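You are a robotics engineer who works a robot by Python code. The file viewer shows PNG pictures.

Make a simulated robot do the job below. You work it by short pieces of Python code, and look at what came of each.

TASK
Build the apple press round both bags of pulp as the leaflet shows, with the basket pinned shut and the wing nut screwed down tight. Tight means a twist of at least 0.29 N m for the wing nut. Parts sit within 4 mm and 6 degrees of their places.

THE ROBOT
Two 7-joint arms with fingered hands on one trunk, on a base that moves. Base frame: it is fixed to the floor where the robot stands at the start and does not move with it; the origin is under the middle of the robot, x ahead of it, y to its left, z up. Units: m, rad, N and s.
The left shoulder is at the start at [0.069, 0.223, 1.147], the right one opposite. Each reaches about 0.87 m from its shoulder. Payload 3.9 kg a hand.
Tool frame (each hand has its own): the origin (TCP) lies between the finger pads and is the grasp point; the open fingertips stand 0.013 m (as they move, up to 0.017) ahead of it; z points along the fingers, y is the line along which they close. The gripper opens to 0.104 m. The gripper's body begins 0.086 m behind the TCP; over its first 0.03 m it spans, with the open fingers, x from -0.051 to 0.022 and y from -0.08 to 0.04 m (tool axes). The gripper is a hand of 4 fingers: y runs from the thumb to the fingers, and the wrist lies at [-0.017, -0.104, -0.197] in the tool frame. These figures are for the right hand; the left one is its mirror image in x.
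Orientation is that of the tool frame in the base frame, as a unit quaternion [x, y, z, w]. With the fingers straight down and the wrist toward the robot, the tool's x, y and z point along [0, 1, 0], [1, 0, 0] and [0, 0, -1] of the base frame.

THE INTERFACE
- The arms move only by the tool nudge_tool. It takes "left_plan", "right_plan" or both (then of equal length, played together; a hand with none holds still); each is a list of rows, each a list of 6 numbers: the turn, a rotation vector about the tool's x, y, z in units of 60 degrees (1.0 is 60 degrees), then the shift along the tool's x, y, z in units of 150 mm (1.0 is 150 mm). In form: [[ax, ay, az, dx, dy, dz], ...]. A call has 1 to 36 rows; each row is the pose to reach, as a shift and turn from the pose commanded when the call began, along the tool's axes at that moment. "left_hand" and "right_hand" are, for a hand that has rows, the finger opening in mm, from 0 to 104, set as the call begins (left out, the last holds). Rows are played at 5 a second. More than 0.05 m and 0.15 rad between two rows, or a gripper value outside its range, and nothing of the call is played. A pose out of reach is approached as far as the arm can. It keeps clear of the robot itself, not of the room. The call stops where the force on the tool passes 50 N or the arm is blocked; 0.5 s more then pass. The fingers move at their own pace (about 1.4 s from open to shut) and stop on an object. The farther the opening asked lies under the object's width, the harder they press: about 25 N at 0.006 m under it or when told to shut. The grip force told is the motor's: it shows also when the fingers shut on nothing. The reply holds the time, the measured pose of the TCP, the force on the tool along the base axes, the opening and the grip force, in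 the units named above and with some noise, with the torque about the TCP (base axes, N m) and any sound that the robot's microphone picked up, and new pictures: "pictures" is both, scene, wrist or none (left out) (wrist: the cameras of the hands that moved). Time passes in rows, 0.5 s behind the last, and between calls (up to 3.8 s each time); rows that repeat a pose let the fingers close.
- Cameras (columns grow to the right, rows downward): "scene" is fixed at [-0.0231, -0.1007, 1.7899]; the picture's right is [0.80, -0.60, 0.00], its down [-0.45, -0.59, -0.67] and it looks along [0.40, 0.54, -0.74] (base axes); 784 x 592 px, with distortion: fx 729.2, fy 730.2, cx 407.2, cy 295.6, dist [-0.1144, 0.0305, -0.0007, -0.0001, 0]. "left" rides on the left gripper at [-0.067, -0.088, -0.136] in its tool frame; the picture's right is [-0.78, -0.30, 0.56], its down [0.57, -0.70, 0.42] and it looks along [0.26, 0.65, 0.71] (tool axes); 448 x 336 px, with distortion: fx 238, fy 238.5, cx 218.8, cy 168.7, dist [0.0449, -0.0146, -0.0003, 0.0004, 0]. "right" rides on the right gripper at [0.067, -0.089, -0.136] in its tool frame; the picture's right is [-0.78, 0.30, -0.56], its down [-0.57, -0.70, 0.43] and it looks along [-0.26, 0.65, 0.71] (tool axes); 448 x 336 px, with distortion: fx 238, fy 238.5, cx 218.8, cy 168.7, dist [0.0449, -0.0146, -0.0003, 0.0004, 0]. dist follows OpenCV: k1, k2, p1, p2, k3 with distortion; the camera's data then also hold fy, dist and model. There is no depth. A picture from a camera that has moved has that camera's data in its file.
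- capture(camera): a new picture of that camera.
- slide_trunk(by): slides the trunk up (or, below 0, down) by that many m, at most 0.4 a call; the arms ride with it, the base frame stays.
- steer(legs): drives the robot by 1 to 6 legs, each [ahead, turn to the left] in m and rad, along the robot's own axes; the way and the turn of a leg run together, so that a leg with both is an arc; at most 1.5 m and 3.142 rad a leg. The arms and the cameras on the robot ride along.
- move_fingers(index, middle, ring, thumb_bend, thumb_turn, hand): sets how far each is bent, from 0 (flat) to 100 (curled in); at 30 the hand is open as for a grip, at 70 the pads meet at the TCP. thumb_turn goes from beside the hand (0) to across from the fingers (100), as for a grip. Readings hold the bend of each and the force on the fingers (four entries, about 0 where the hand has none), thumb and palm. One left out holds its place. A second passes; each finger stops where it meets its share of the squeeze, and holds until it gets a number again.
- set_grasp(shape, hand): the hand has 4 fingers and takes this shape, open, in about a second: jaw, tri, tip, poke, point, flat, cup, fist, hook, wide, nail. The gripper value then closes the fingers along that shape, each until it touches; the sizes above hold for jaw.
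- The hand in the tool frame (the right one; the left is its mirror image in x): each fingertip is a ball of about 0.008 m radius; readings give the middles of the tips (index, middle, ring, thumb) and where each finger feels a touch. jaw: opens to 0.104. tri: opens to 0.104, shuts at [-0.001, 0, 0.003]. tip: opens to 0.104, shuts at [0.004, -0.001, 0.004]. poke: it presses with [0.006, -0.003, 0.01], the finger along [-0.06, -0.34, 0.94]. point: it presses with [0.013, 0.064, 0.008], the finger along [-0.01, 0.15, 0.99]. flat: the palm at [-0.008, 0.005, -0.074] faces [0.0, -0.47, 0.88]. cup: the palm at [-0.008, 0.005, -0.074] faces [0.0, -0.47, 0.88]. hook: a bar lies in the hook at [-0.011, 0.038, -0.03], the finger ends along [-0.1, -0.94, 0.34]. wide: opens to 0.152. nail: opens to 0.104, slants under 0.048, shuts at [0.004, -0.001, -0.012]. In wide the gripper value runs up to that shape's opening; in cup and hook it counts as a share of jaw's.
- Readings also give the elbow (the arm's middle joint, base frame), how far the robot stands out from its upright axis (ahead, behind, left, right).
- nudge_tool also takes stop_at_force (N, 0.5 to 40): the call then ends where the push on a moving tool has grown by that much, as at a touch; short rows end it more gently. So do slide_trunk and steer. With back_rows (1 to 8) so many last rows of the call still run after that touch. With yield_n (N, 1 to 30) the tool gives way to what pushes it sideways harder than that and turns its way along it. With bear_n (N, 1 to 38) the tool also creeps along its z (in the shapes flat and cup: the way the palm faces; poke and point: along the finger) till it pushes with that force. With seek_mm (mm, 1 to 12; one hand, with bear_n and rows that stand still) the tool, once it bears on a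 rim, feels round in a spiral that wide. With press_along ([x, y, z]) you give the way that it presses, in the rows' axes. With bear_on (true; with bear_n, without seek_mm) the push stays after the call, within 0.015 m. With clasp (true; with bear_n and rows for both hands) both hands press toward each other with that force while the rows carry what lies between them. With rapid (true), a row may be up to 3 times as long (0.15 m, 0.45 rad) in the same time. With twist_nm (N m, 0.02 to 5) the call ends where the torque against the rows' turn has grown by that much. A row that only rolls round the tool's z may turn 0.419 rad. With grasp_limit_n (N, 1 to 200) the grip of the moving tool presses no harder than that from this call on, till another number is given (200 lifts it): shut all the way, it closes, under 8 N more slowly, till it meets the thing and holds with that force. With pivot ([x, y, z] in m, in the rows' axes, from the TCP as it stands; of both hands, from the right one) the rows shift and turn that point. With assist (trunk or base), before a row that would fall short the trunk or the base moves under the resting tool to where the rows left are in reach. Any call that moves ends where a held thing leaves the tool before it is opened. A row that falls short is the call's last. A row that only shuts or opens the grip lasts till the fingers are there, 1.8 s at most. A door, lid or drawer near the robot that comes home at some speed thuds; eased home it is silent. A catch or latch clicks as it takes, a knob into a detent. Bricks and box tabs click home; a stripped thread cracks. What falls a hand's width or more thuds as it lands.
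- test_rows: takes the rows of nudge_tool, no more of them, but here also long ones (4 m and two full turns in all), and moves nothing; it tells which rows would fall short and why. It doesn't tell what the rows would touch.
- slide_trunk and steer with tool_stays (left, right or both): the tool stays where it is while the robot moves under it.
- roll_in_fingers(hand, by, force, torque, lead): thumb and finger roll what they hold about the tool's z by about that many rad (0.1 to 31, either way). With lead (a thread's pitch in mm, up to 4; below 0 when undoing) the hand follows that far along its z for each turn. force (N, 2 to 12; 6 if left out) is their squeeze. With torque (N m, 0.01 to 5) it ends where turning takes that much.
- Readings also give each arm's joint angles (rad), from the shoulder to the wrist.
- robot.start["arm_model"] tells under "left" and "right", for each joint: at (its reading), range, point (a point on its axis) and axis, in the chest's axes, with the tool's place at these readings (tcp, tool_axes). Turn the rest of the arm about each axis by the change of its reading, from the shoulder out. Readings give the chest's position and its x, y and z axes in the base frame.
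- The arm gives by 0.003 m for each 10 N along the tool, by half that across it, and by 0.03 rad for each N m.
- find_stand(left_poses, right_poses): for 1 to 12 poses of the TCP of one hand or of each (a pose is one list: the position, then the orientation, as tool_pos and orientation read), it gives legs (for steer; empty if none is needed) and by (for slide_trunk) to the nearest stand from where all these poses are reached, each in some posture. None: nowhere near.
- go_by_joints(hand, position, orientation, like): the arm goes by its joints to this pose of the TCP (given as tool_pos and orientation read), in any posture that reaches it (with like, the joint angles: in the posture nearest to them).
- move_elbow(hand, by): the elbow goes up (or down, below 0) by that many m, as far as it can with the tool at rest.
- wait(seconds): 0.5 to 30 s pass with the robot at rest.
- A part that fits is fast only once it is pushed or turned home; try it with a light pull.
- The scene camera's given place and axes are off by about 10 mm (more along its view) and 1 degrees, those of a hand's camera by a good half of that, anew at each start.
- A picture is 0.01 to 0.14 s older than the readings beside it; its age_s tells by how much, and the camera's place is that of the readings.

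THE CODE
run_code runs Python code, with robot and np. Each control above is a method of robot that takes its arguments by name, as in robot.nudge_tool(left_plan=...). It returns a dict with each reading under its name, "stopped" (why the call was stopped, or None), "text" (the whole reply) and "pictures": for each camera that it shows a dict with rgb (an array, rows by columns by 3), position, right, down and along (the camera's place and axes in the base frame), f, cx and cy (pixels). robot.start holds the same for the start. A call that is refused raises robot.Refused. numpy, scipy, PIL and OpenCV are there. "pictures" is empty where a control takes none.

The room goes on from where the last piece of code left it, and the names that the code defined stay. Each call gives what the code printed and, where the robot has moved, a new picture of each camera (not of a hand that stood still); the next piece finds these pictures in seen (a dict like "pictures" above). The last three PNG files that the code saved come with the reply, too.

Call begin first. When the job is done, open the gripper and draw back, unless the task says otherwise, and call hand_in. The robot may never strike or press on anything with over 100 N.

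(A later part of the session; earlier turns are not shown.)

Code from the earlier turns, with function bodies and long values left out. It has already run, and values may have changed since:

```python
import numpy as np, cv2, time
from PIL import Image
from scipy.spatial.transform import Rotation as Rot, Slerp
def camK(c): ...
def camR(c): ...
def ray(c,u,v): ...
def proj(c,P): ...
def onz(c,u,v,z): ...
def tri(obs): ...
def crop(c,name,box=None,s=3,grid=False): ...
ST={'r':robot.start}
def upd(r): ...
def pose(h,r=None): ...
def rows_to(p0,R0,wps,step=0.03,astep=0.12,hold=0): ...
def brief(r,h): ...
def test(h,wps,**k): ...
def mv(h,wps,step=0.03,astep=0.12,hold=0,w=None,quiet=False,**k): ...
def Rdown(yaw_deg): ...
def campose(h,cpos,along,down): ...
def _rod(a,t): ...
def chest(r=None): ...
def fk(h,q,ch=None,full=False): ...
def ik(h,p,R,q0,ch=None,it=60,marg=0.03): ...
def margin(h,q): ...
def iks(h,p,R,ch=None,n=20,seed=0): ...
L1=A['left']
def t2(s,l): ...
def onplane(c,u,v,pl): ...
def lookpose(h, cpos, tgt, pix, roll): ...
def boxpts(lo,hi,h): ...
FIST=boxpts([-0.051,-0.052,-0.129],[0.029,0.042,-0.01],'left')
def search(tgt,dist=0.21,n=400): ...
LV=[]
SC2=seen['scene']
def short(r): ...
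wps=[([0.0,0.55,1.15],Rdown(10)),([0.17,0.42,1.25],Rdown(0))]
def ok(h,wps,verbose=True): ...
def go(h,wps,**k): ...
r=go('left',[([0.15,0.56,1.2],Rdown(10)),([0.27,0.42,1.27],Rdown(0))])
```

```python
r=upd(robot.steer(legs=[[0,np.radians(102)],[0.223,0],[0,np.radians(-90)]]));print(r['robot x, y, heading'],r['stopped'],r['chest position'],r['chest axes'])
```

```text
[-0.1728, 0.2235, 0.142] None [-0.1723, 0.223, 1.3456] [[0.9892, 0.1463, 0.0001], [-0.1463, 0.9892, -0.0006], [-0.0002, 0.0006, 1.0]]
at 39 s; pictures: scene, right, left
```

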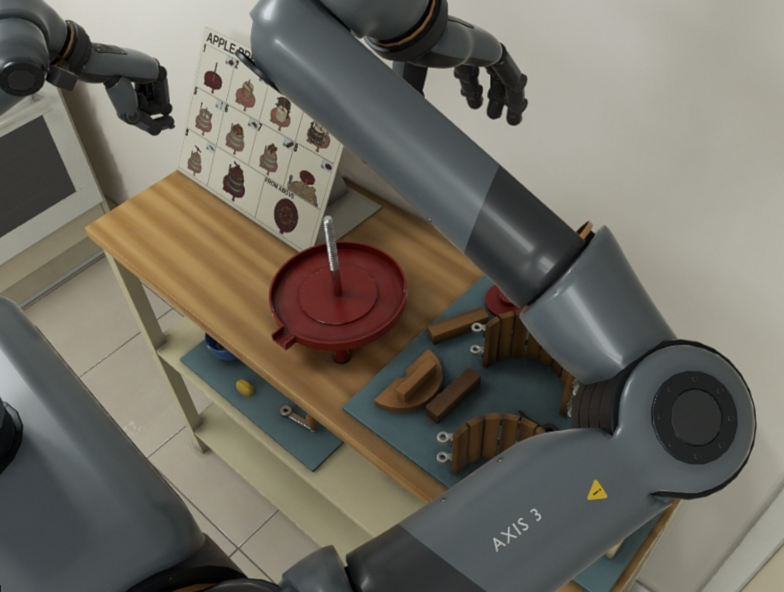

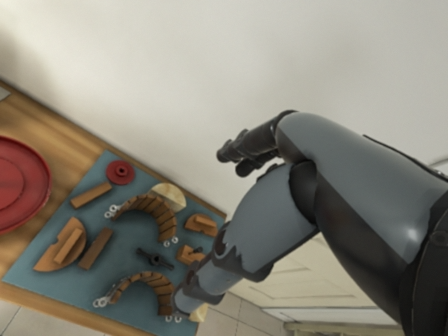

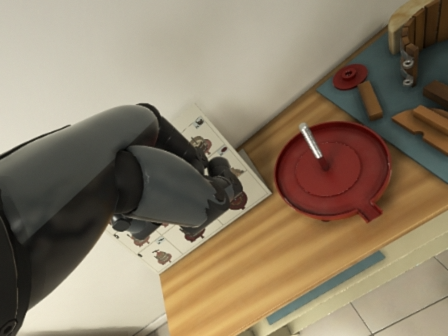

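```python
r=upd(robot.steer(legs=[[0,0.063],[0.11,0]]));print(r['robot x, y, heading'],r['stopped'],r['chest position'],r['chest axes'])
for h in('left','right'):brief(r,h);print(r[h+'_joint angles'])
```

```text
[-0.0648, 0.2419, 0.204] None [-0.0628, 0.2455, 1.346] [[0.9785, 0.2062, -0.0007], [-0.2062, 0.9785, 0.0], [0.0007, 0.0002, 1.0]]
left t 41.3 pos [0.2381 0.7383 1.2707] q [ 0.631  0.776 -0.001  0.002] F [0.0, -0.5, 0.4] T [0.01, 0.0, -0.03] w 0.0 g 0.1  
[-0.567, 1.236, 1.004, 2.414, 1.456, -1.463, 0.44]
right t 41.3 pos [0.4269 0.3684 1.4066] q [ 0.63   0.776 -0.001  0.   ] F [-0.3, -0.6, -0.2] T [0.02, -0.01, -0.02] w 0.1037 g 0.1  
[1.571, 0.663, -0.747, 1.962, 1.183, -2.012, 1.398]
at 41 s; pictures: scene, right, left
```

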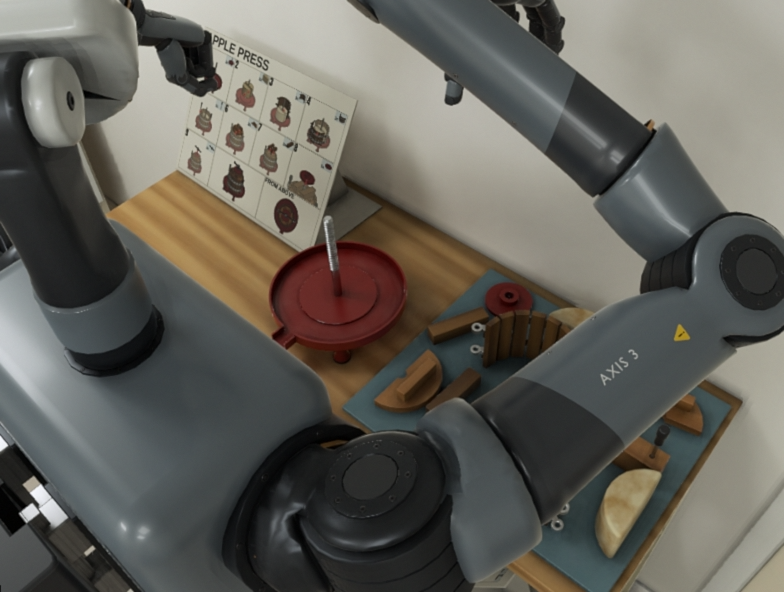

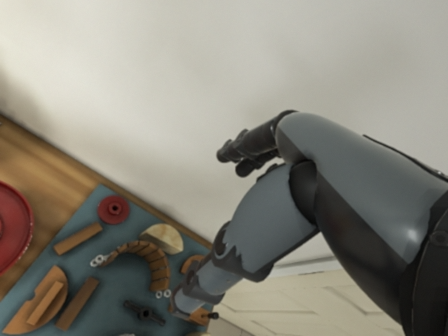

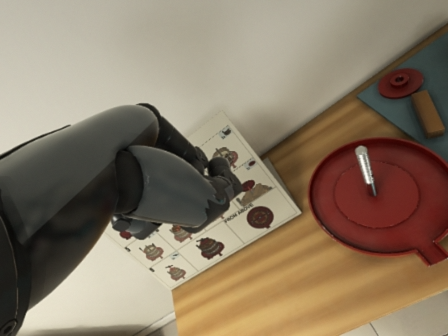

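```python
def l1(u,v):return (L1,u/3-1/3,v/3-1/3)
def lv(i,u,v):return (LV[i],130+u/4-.375,v/4-.375)
X=[]
for o in [[l1(1062,516),lv(0,708,865),lv(1,602,180)],[l1(916,330),lv(0,470,303),lv(1,182,48)],[l1(908,622),lv(0,292,1056),lv(1,420,622)],[l1(870,765),lv(1,476,1020)],[l1(1035,755),lv(1,828,786)],[l1(762,309),lv(0,170,220)],[l1(1114,355),lv(0,942,432)]]:
    p,e=tri(o);X.append(p);print(p,e)
X=np.array(X);mu=X.mean(0);n=np.linalg.svd(X-mu)[2][2];n*=-np.sign(n[0]);LF=(mu,n);print(LF)
LC={k:onplane(L1,u/3,v/3,LF) for k,(u,v) in {'1':(675,360),'2':(805,385),'3':(975,415),'4':(1195,450),'4i':(1320,385),'5':(640,480),'6':(770,515),'7':(928,565),'9':(605,600),'F':(768,650),'BR':(1205,932)}.items()}
print(LC)
```

```text
[0.4427 0.8763 1.0158] [0.0016 0.0006 0.002 ]
[0.4675 0.9836 1.0912] [0.0016 0.0008 0.0022]
[0.394  0.9246 0.947 ] [0.0027 0.0014 0.0033]
[0.3563 0.9187 0.8686] [0.001 0.001]
[0.3895 0.8464 0.9057] [0.0012 0.0012]
[0.4485 1.0843 1.0906] [0.0004 0.0004]
[0.4951 0.8877 1.0886] [0.0001 0.0001]
(array([0.4277, 0.9317, 1.0011]), array([-0.8464, -0.1822,  0.5005]))
{'1': array([0.4157, 1.1311, 1.0535]), '2': array([0.4355, 1.0364, 1.0524]), '3': array([0.4568, 0.9368, 1.0523]), '4': array([0.4789, 0.8376, 1.0535]), '4i': array([0.5062, 0.8046, 1.0877]), '5': array([0.3724, 1.1241, 0.9776]), '6': array([0.3936, 1.0266, 0.9781]), '7': array([0.4128, 0.9291, 0.975 ]), '9': array([0.3282, 1.1169, 0.9003]), 'F': array([0.3579, 0.9961, 0.9066]), 'BR': array([0.3822, 0.7593, 0.8614])}
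at 41 s; pictures: none, as the robot has not moved
```

```python
def search(tgt,dist=0.2,n=300):
    rng=np.random.default_rng(1);res=[];q0=ST['r']['left_joint angles']
    for i in range(n):
        d=LF[1]+rng.normal(0,0.15,3);d/=np.linalg.norm(d)
        cp=tgt+d*dist;pix=(rng.uniform(320,345),rng.uniform(140,190));roll=rng.uniform(-0.6,0.6)
        p,R=lookpose('left',cp,tgt,pix,roll)
        W=p+R.apply(FIST);cl=((W-LF[0])@LF[1]).min()
        if cl<0.03 or W[:,2].min()<0.89: continue
        q,e=ik('left',p,R,q0,it=30)
        if e>1e-3 or q[3]<0.35: continue
        res.append((d@LF[1]-0.02*abs(roll),cl,p,R,q,pix,roll))
    res.sort(key=lambda x:-x[0]);return res
first=True
for nm,tgt in [('4',LC['4']*0.7+LC['4i']*0.3),('23',(LC['2']+LC['3'])/2+[0,0,0.01]),('56',(LC['5']+LC['6'])/2)]:
    res=search(tgt,0.2);print(nm,len(res))
    for x in res[:5]:
        wps=[(x[2]+LF[1]*0.06,x[3]),(x[2],x[3])]
        if ok('left',wps):break
    else: print('no');continue
    r=go('left',wps,hold=2,pictures='wrist');LV.append(r['pictures']['left'])
    crop(LV[-1],'lv%s.png'%nm,(170,30,448,310),5)
```

```text
4 144
left t 44.2 pos [0.4147 0.9018 1.0629] q [0.417 0.858 0.123 0.274] F [-0.7, 0.0, 0.5] T [-0.01, -0.05, -0.01] w 0.0 g 0.1  
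    ["left joints allow a turn about the tool's z of: [0.349, -3.142]"]
23 182
left t 46.6 pos [0.3871 1.0471 1.0551] q [0.384 0.862 0.085 0.32 ] F [0.6, 0.6, 0.6] T [-0.02, 0.02, 0.0] w 0.0 g 0.0  
    ["left joints allow a turn about the tool's z of: [0.0, 0.0]"]
56 35
left t 49.7 pos [0.2872 1.1191 0.9611] q [0.215 0.935 0.026 0.282] F [0.4, 0.5, 0.2] T [-0.01, -0.02, 0.02] w 0.0 g 0.1  
    ["left joints allow a turn about the tool's z of: [0.0, 0.0]"]
at 50 s; pictures: scene, left, lv4.png, lv23.png, lv56.png
```

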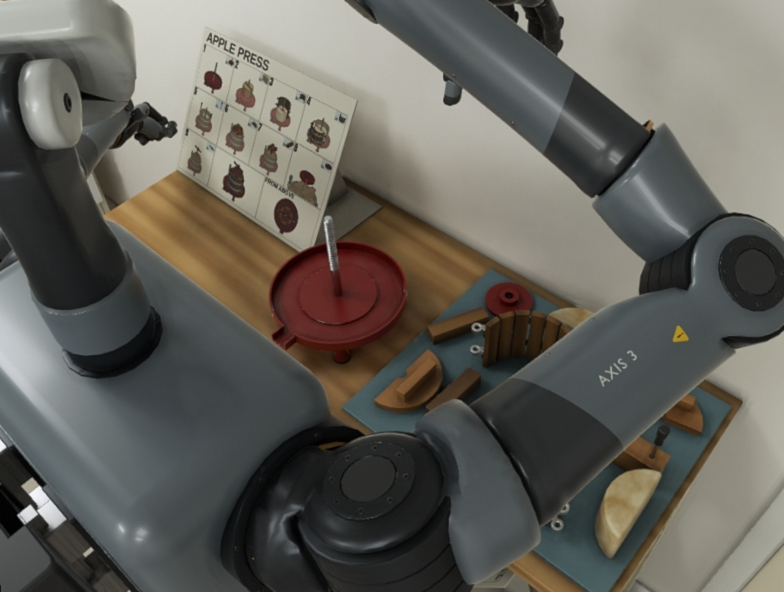

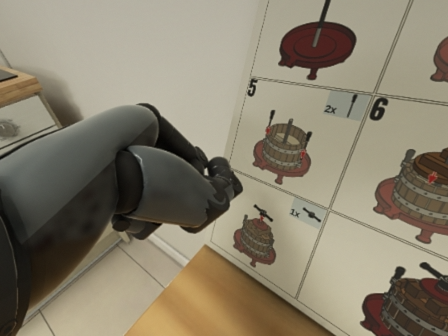

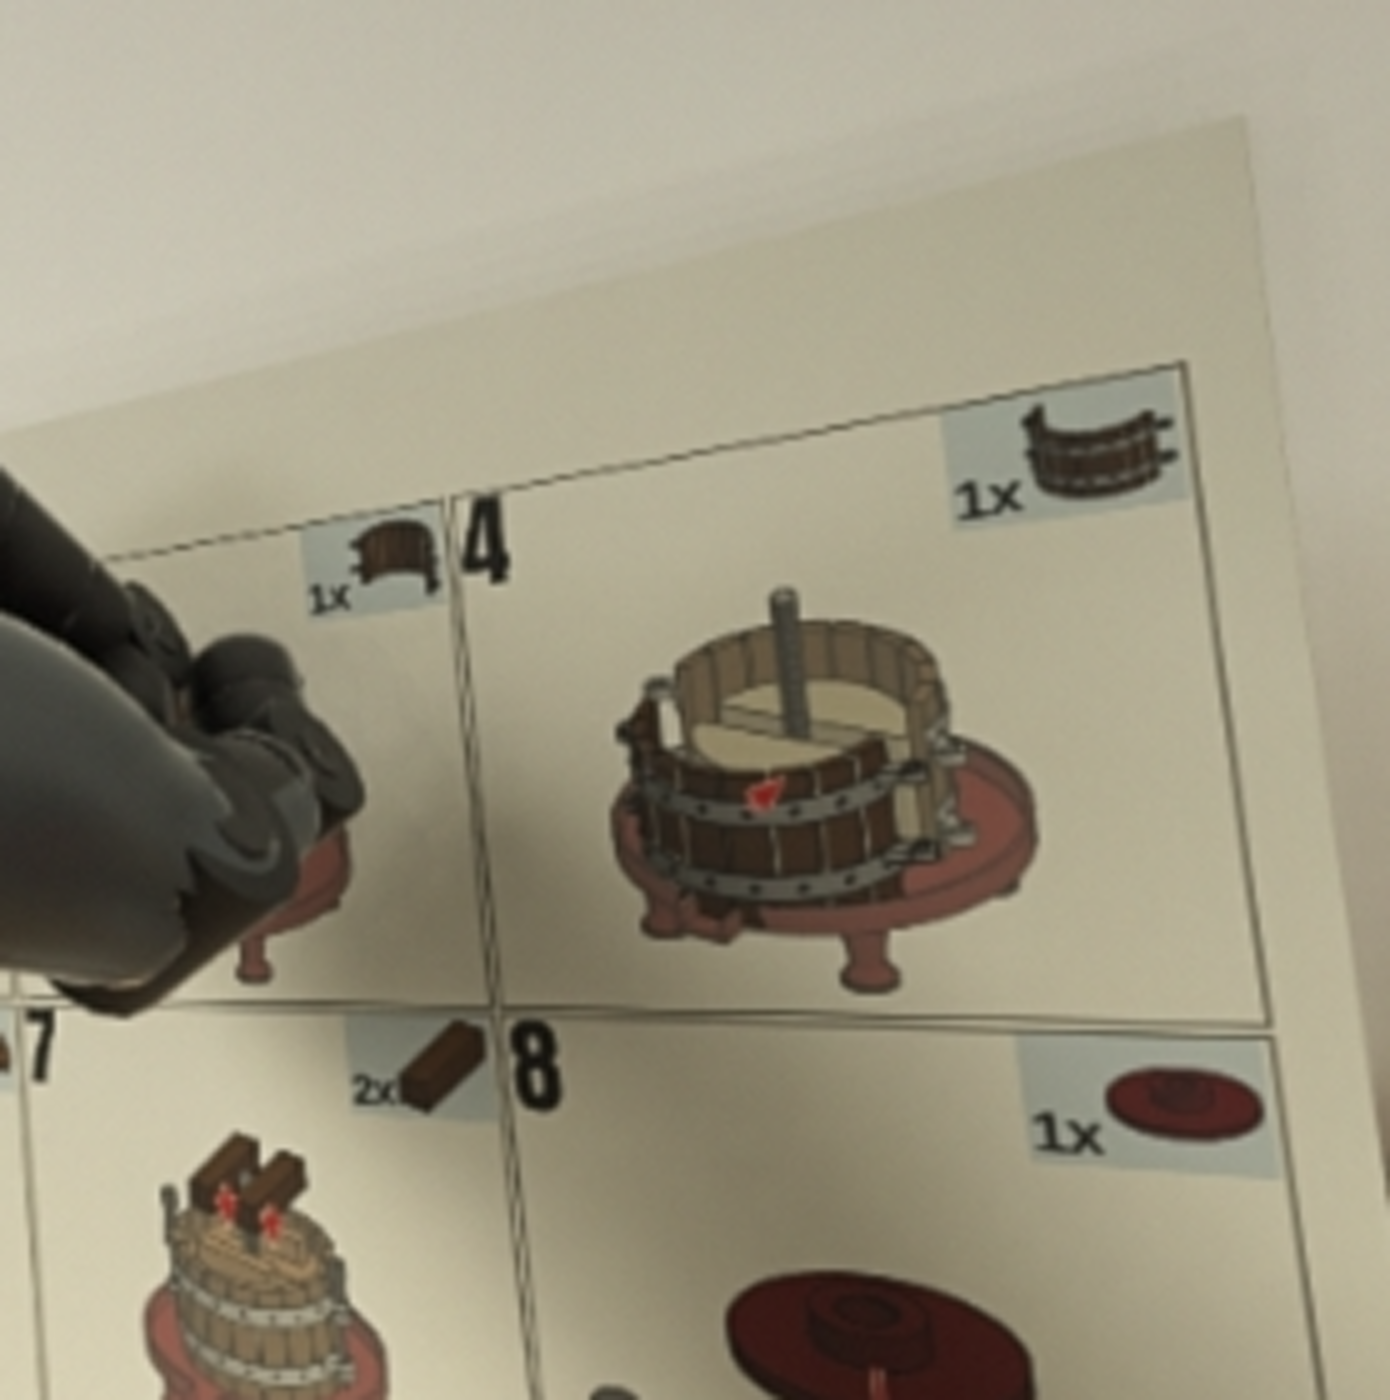

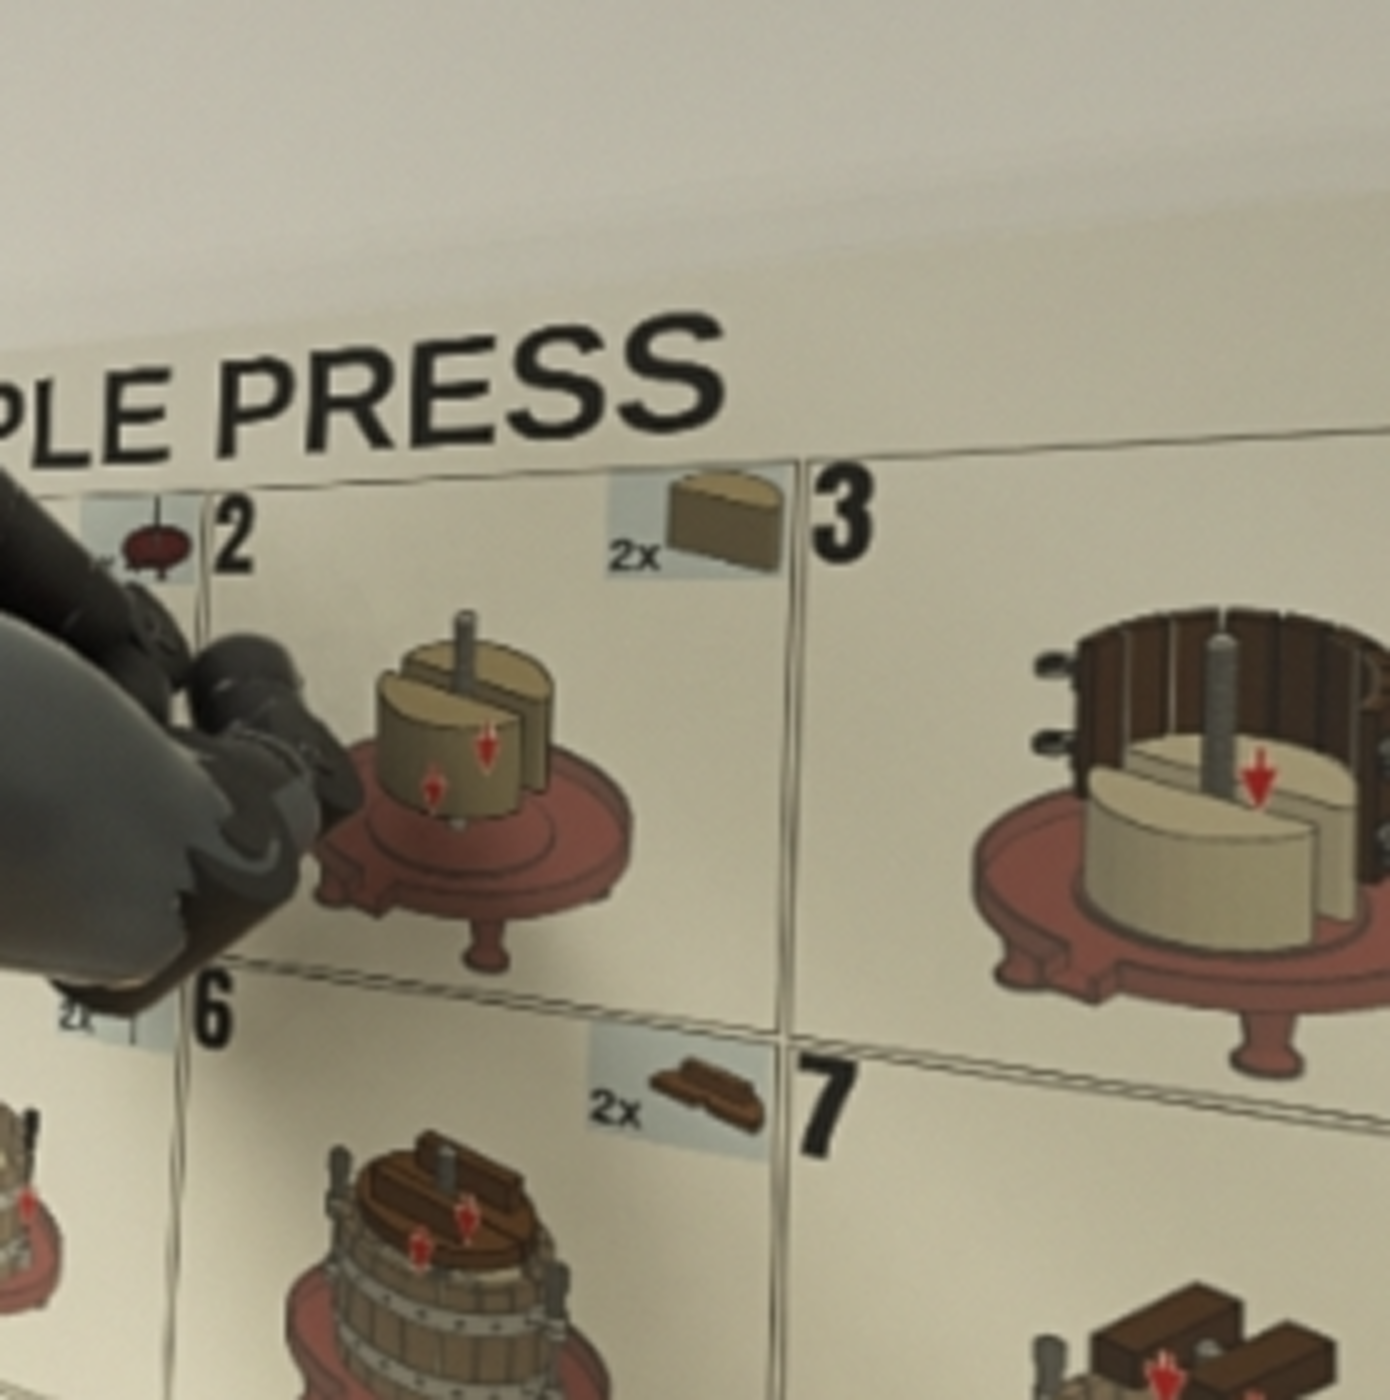

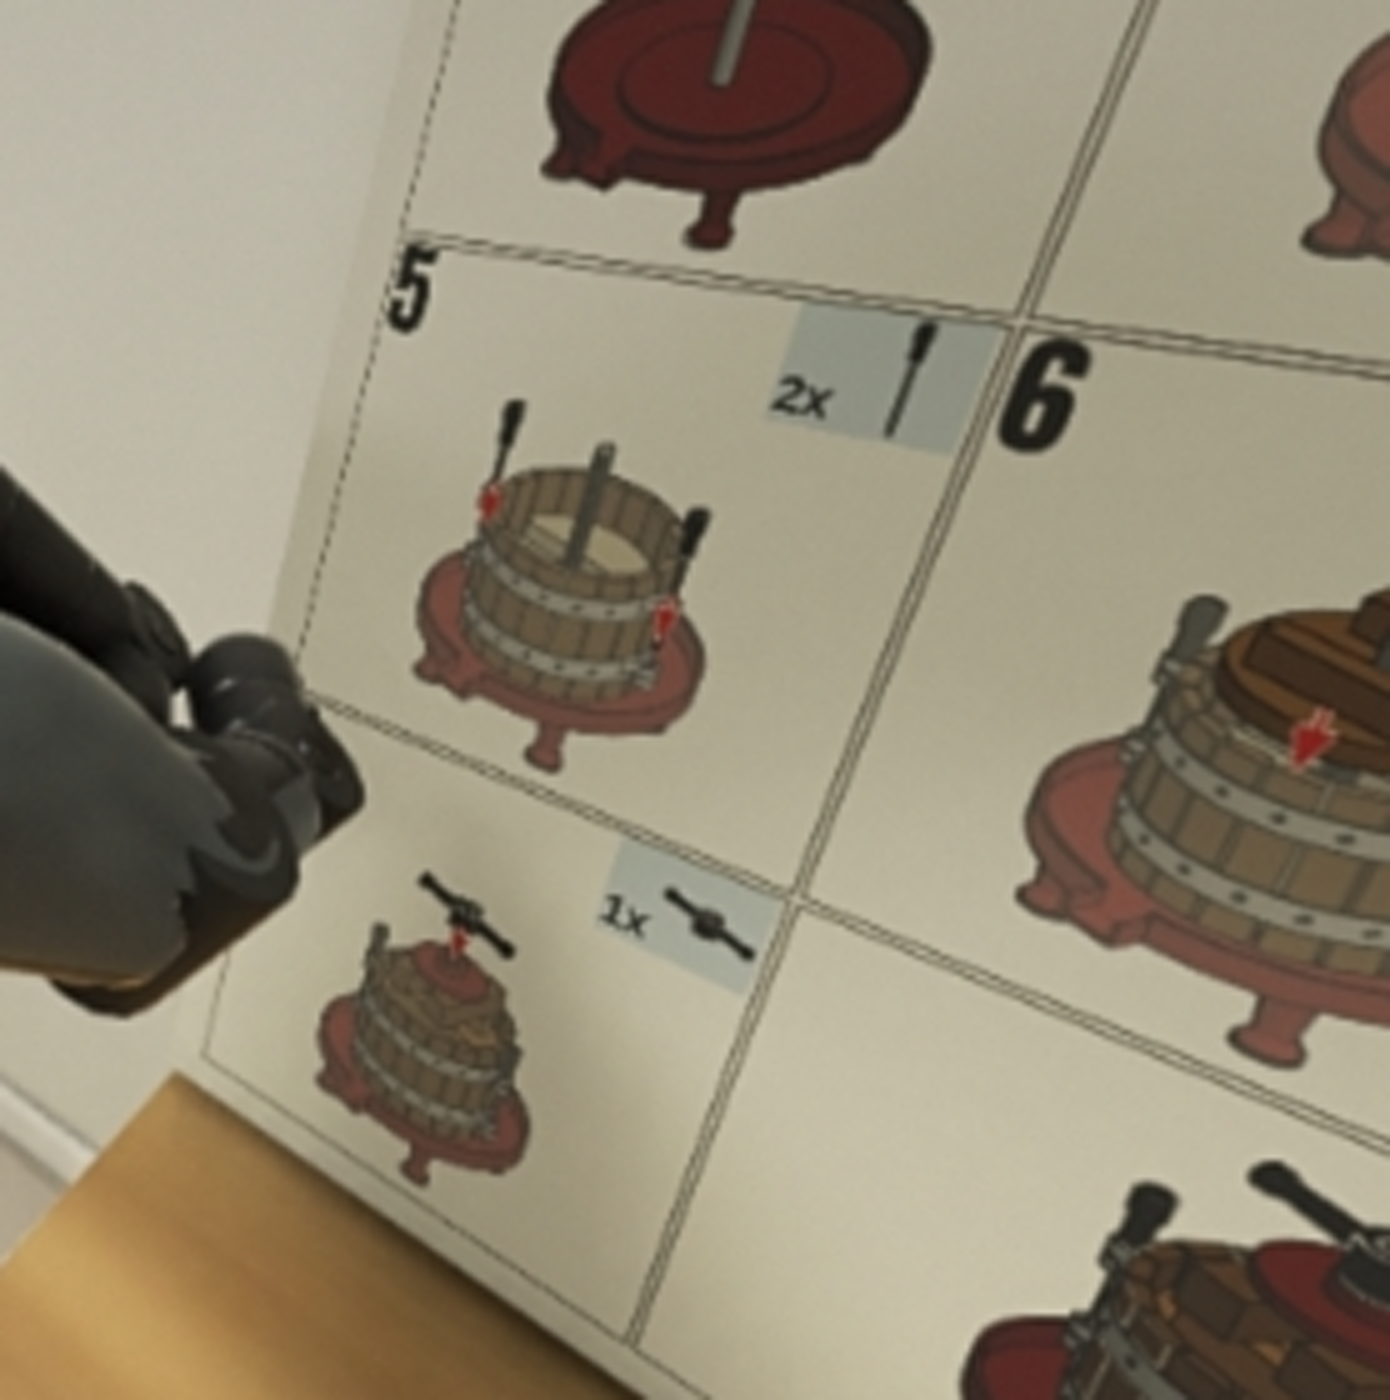

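```python
LC['T']=np.array([0.3895,0.8464,0.9057]);LC['8']=onplane(L1,1130/3,640/3,LF)
for nm,tgt in [('F',LC['F']*0.7+LC['6']*0.3),('67',(LC['6']+LC['7'])/2),('T',LC['T']*0.7+LC['8']*0.3)]:
    res=search(tgt,0.2);print(nm,len(res))
    p0,R0=pose('left')
    for x in res[:8]:
        wps=[(p0+LF[1]*0.03,R0),(x[2]+LF[1]*0.03,x[3]),(x[2],x[3])]
        if ok('left',wps):break
    else: print('no');continue
    r=go('left',wps,hold=2,pictures='wrist');LV.append(r['pictures']['left'])
    crop(LV[-1],'lv%s.png'%nm,(170,30,448,310),5)
```

```text
F 57
left t 52.6 pos [0.2991 1.0746 0.9298] q [0.399 0.877 0.114 0.242] F [-0.4, -0.5, -0.2] T [0.01, -0.01, 0.03] w 0.0 g 0.1  
    ["left joints allow a turn about the tool's z of: [0.0, 0.0]"]
67 138
left t 54.8 pos [0.3361 1.0522 0.9741] q [0.418 0.858 0.122 0.272] F [-0.5, 0.1, 0.0] T [-0.03, 0.05, 0.03] w 0.0 g 0.2  
    ["left joints allow a turn about the tool's z of: [0.175, 0.0]"]
T 63
left t 57.4 pos [0.3339 0.9187 0.9241] q [0.418 0.858 0.122 0.272] F [0.6, -0.1, 0.7] T [-0.01, 0.0, 0.01] w 0.0 g 0.1  
    ["left joints allow a turn about the tool's z of: [0.0, -3.142]"]
at 57 s; pictures: scene, left, lvF.png, lv67.png, lvT.png
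```

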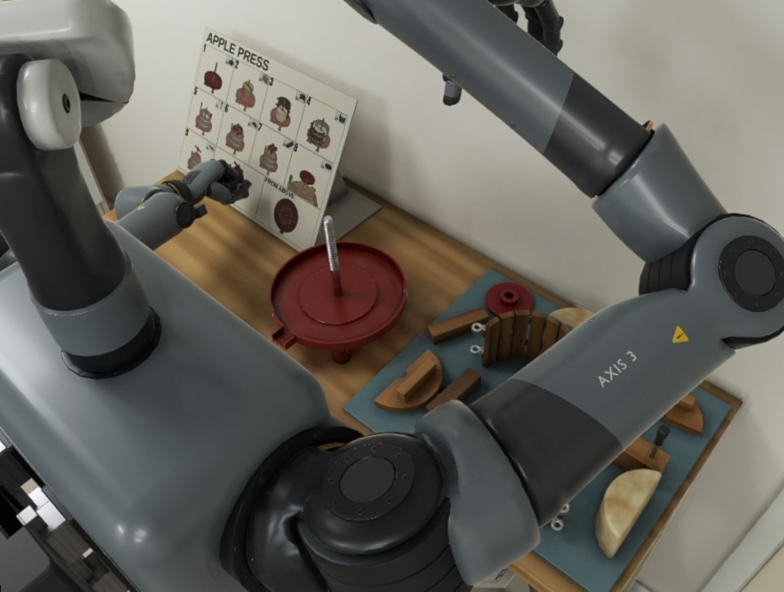

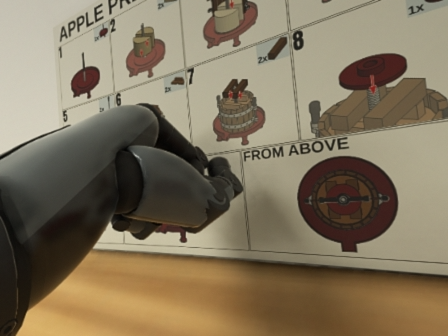

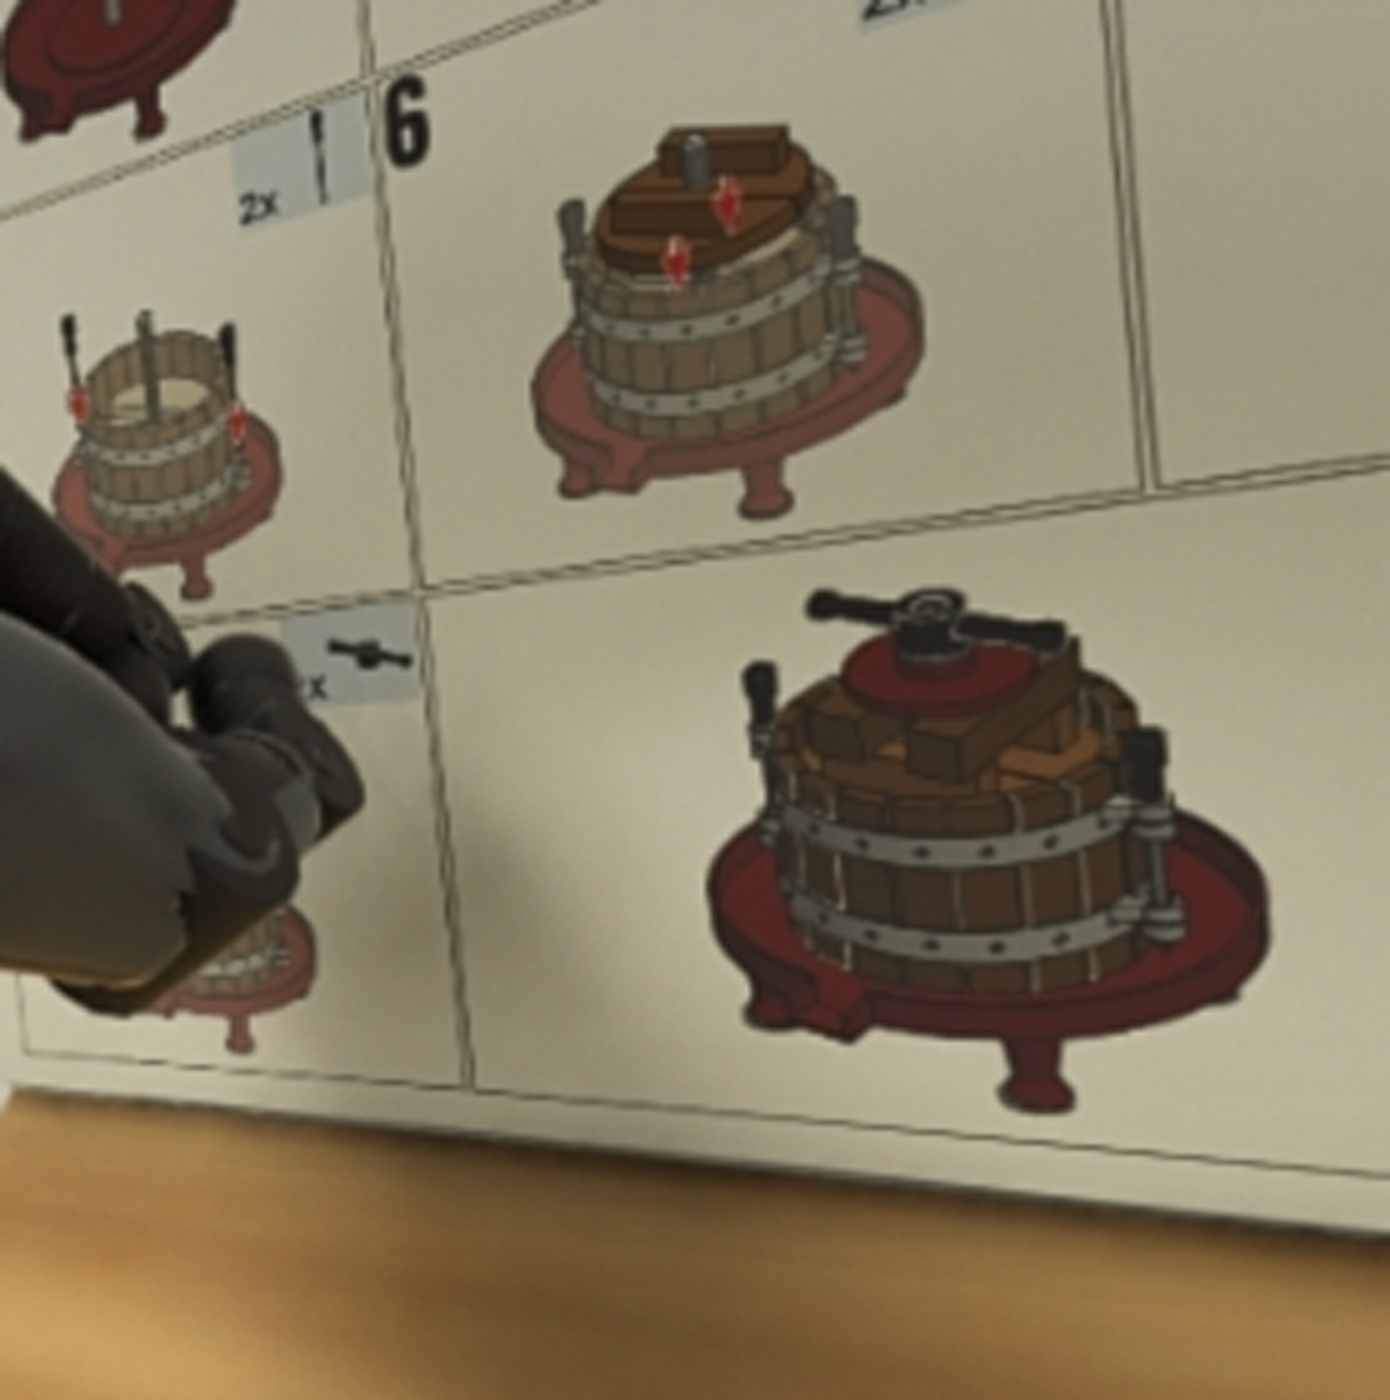

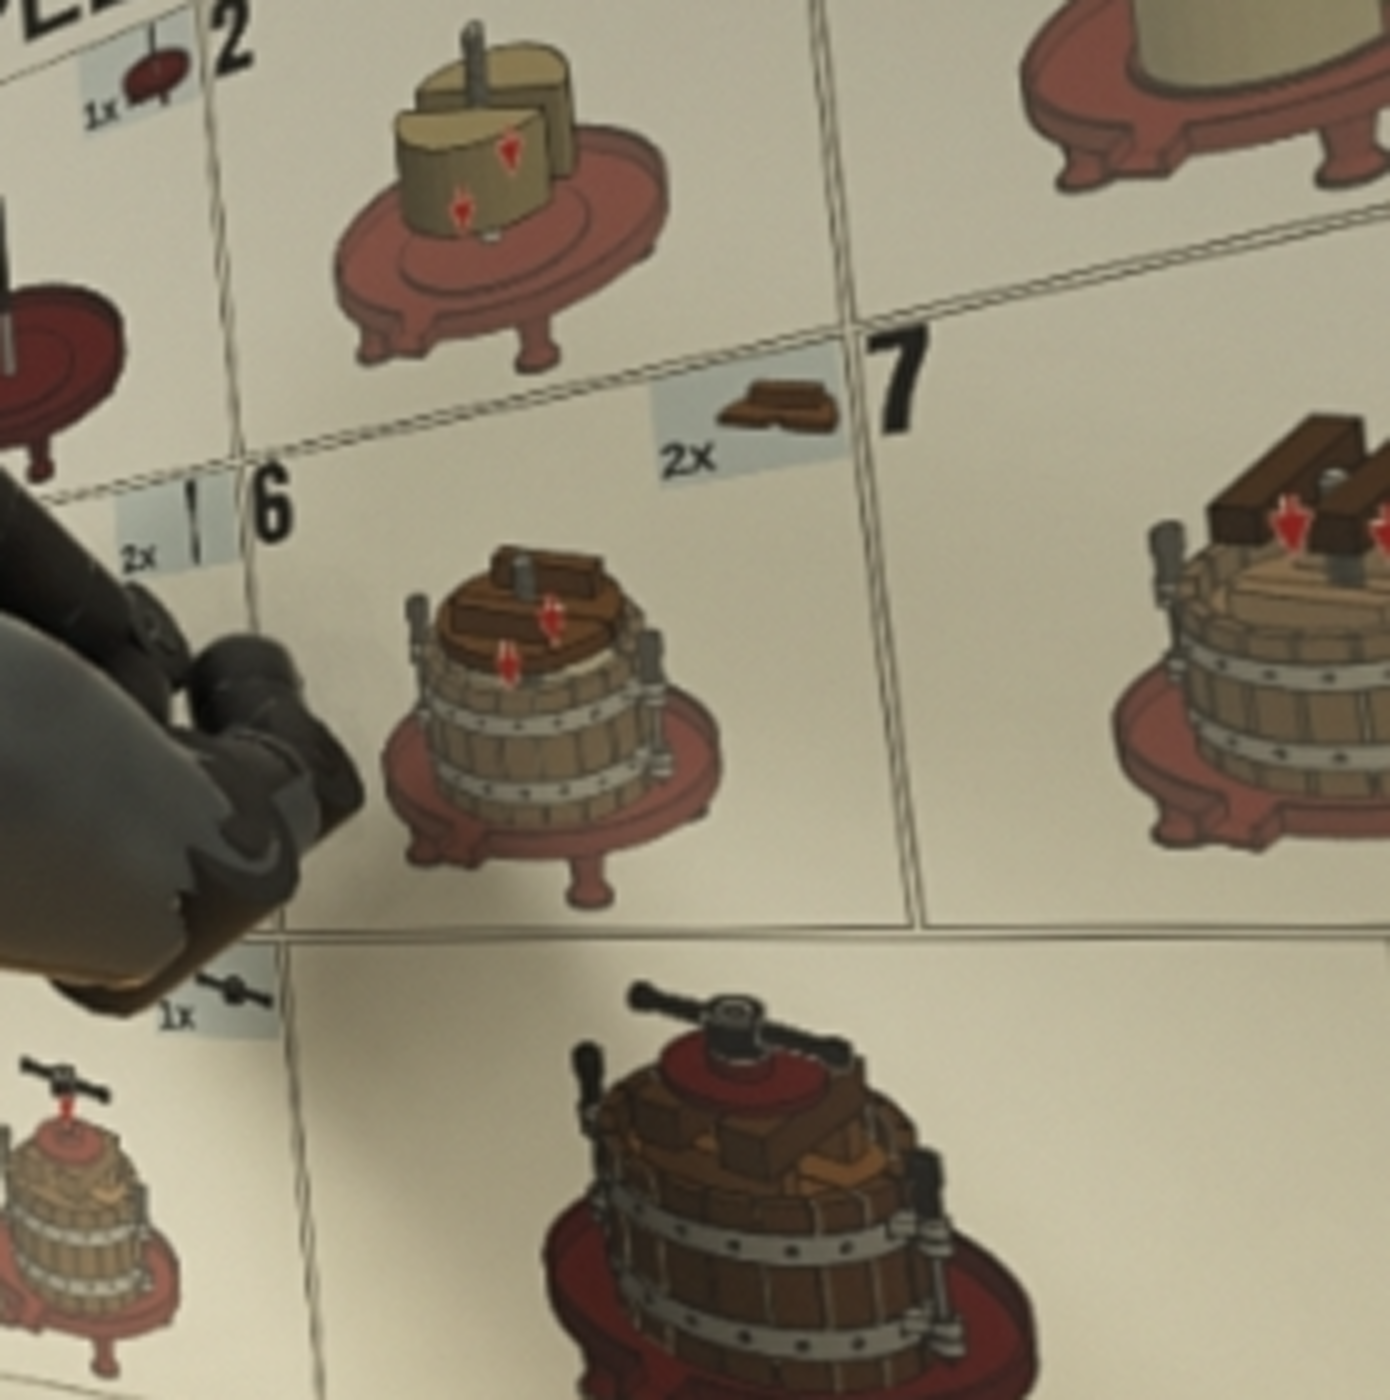

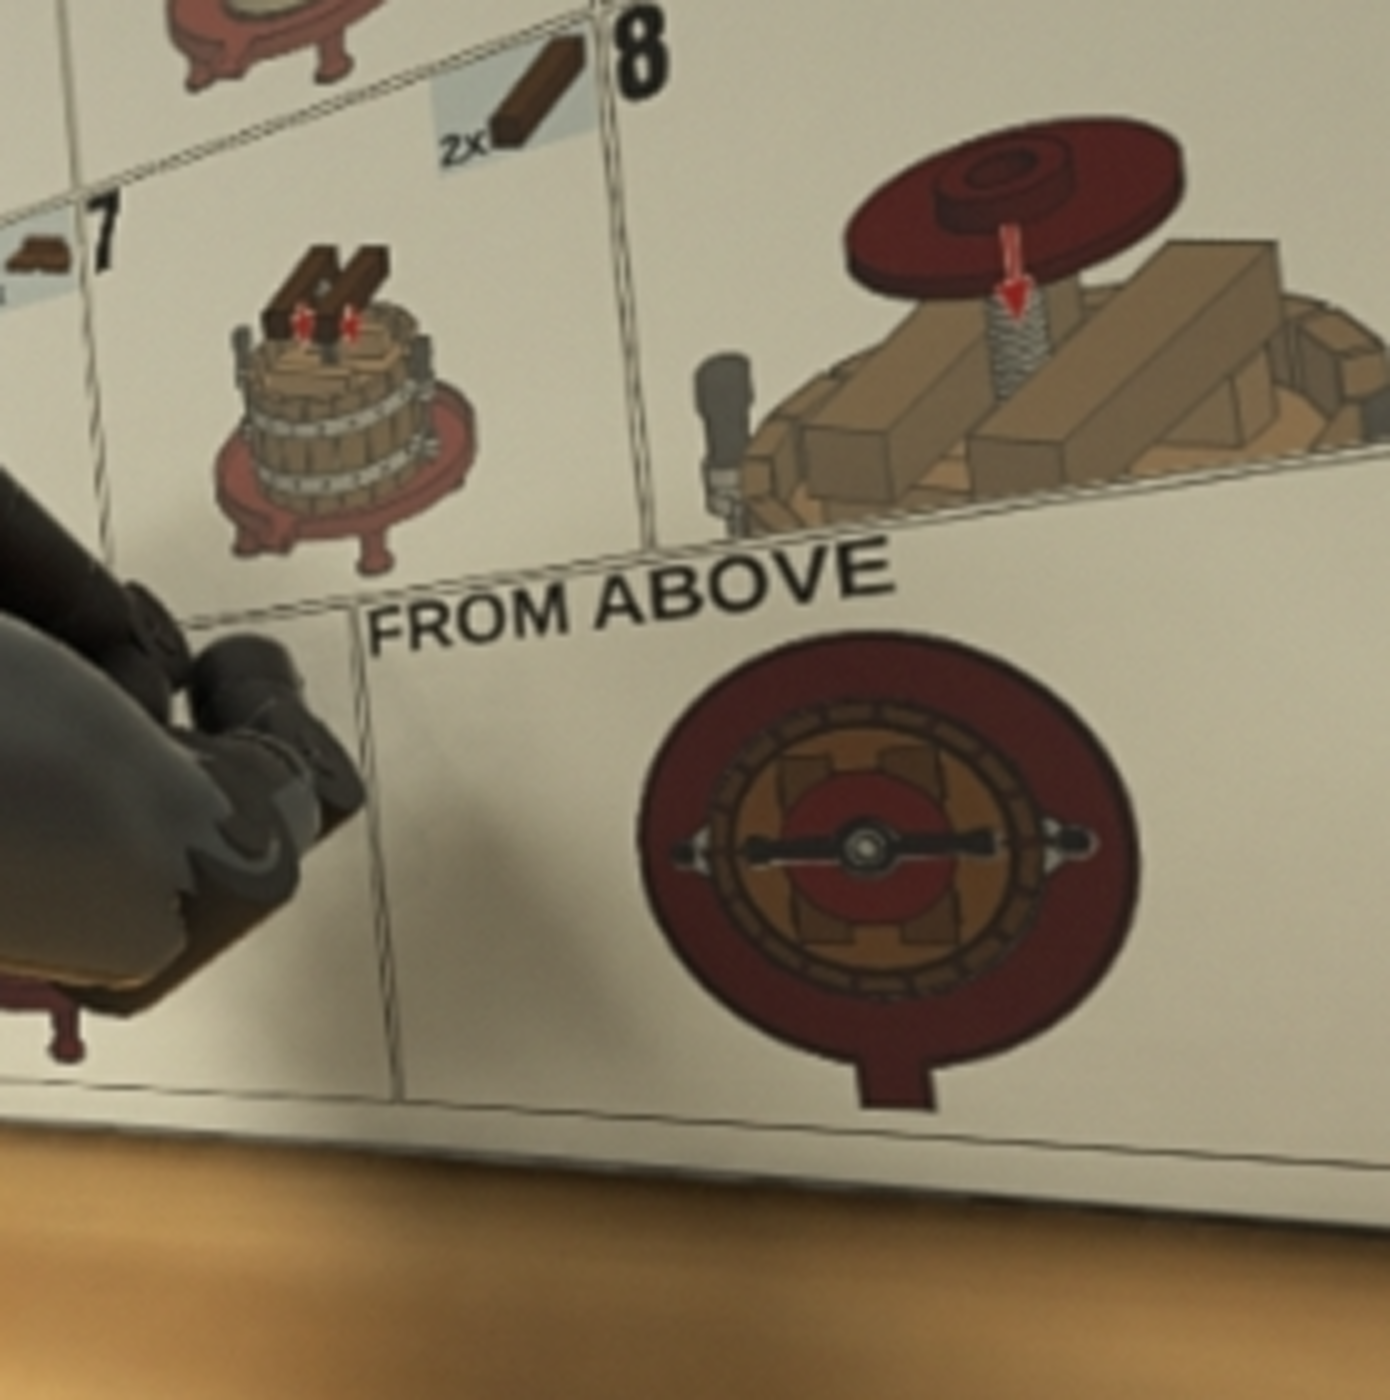

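```python
def rect(c,center,ex,ey,half,res):
    n=int(2*half/res);g=(np.arange(n)-n/2+0.5)*res
    P=center+g[None,:,None]*ex+g[:,None,None]*ey
    uv=proj(c,P.reshape(-1,3)).reshape(n,n,2).astype(np.float32)
    return cv2.remap(c['rgb'],uv[...,0],uv[...,1],cv2.INTER_CUBIC)
ex=np.cross([0,0,1.],LF[1]);ex/=np.linalg.norm(ex);ey=np.cross(ex,LF[1]);print(ex,ey)
ims=[]
for c,(u,v) in [(LV[-1],(170+867/5-.4,30+848/5-.4)),(LV[1],(130+828/4-.375,786/4-.375))]:
    im=rect(c,onplane(c,u,v,LF),ex,ey,0.04,0.0001);ims.append(np.clip((im/255.)**0.7*300,0,255).astype(np.uint8))
Image.fromarray(np.hstack(ims)).save('top.png')
p0,R0=pose('left')
r=go('left',[(p0+LF[1]*0.08+[0,0,0.03],R0),([0.22,0.75,1.17],Rdown(12))],pictures='wrist')
```

```text
[ 0.2105 -0.9776  0.    ] [-0.4893 -0.1053 -0.8658]
left t 60.4 pos [0.2204 0.7516 1.1718] q [0.629 0.777 0.    0.001] F [0.2, -1.3, 1.1] T [-0.02, -0.02, -0.01] w 0.0 g 0.0  
    ["left joints allow a turn about the tool's z of: [3.491, -0.175]"]
at 60 s; pictures: scene, left, top.png
```

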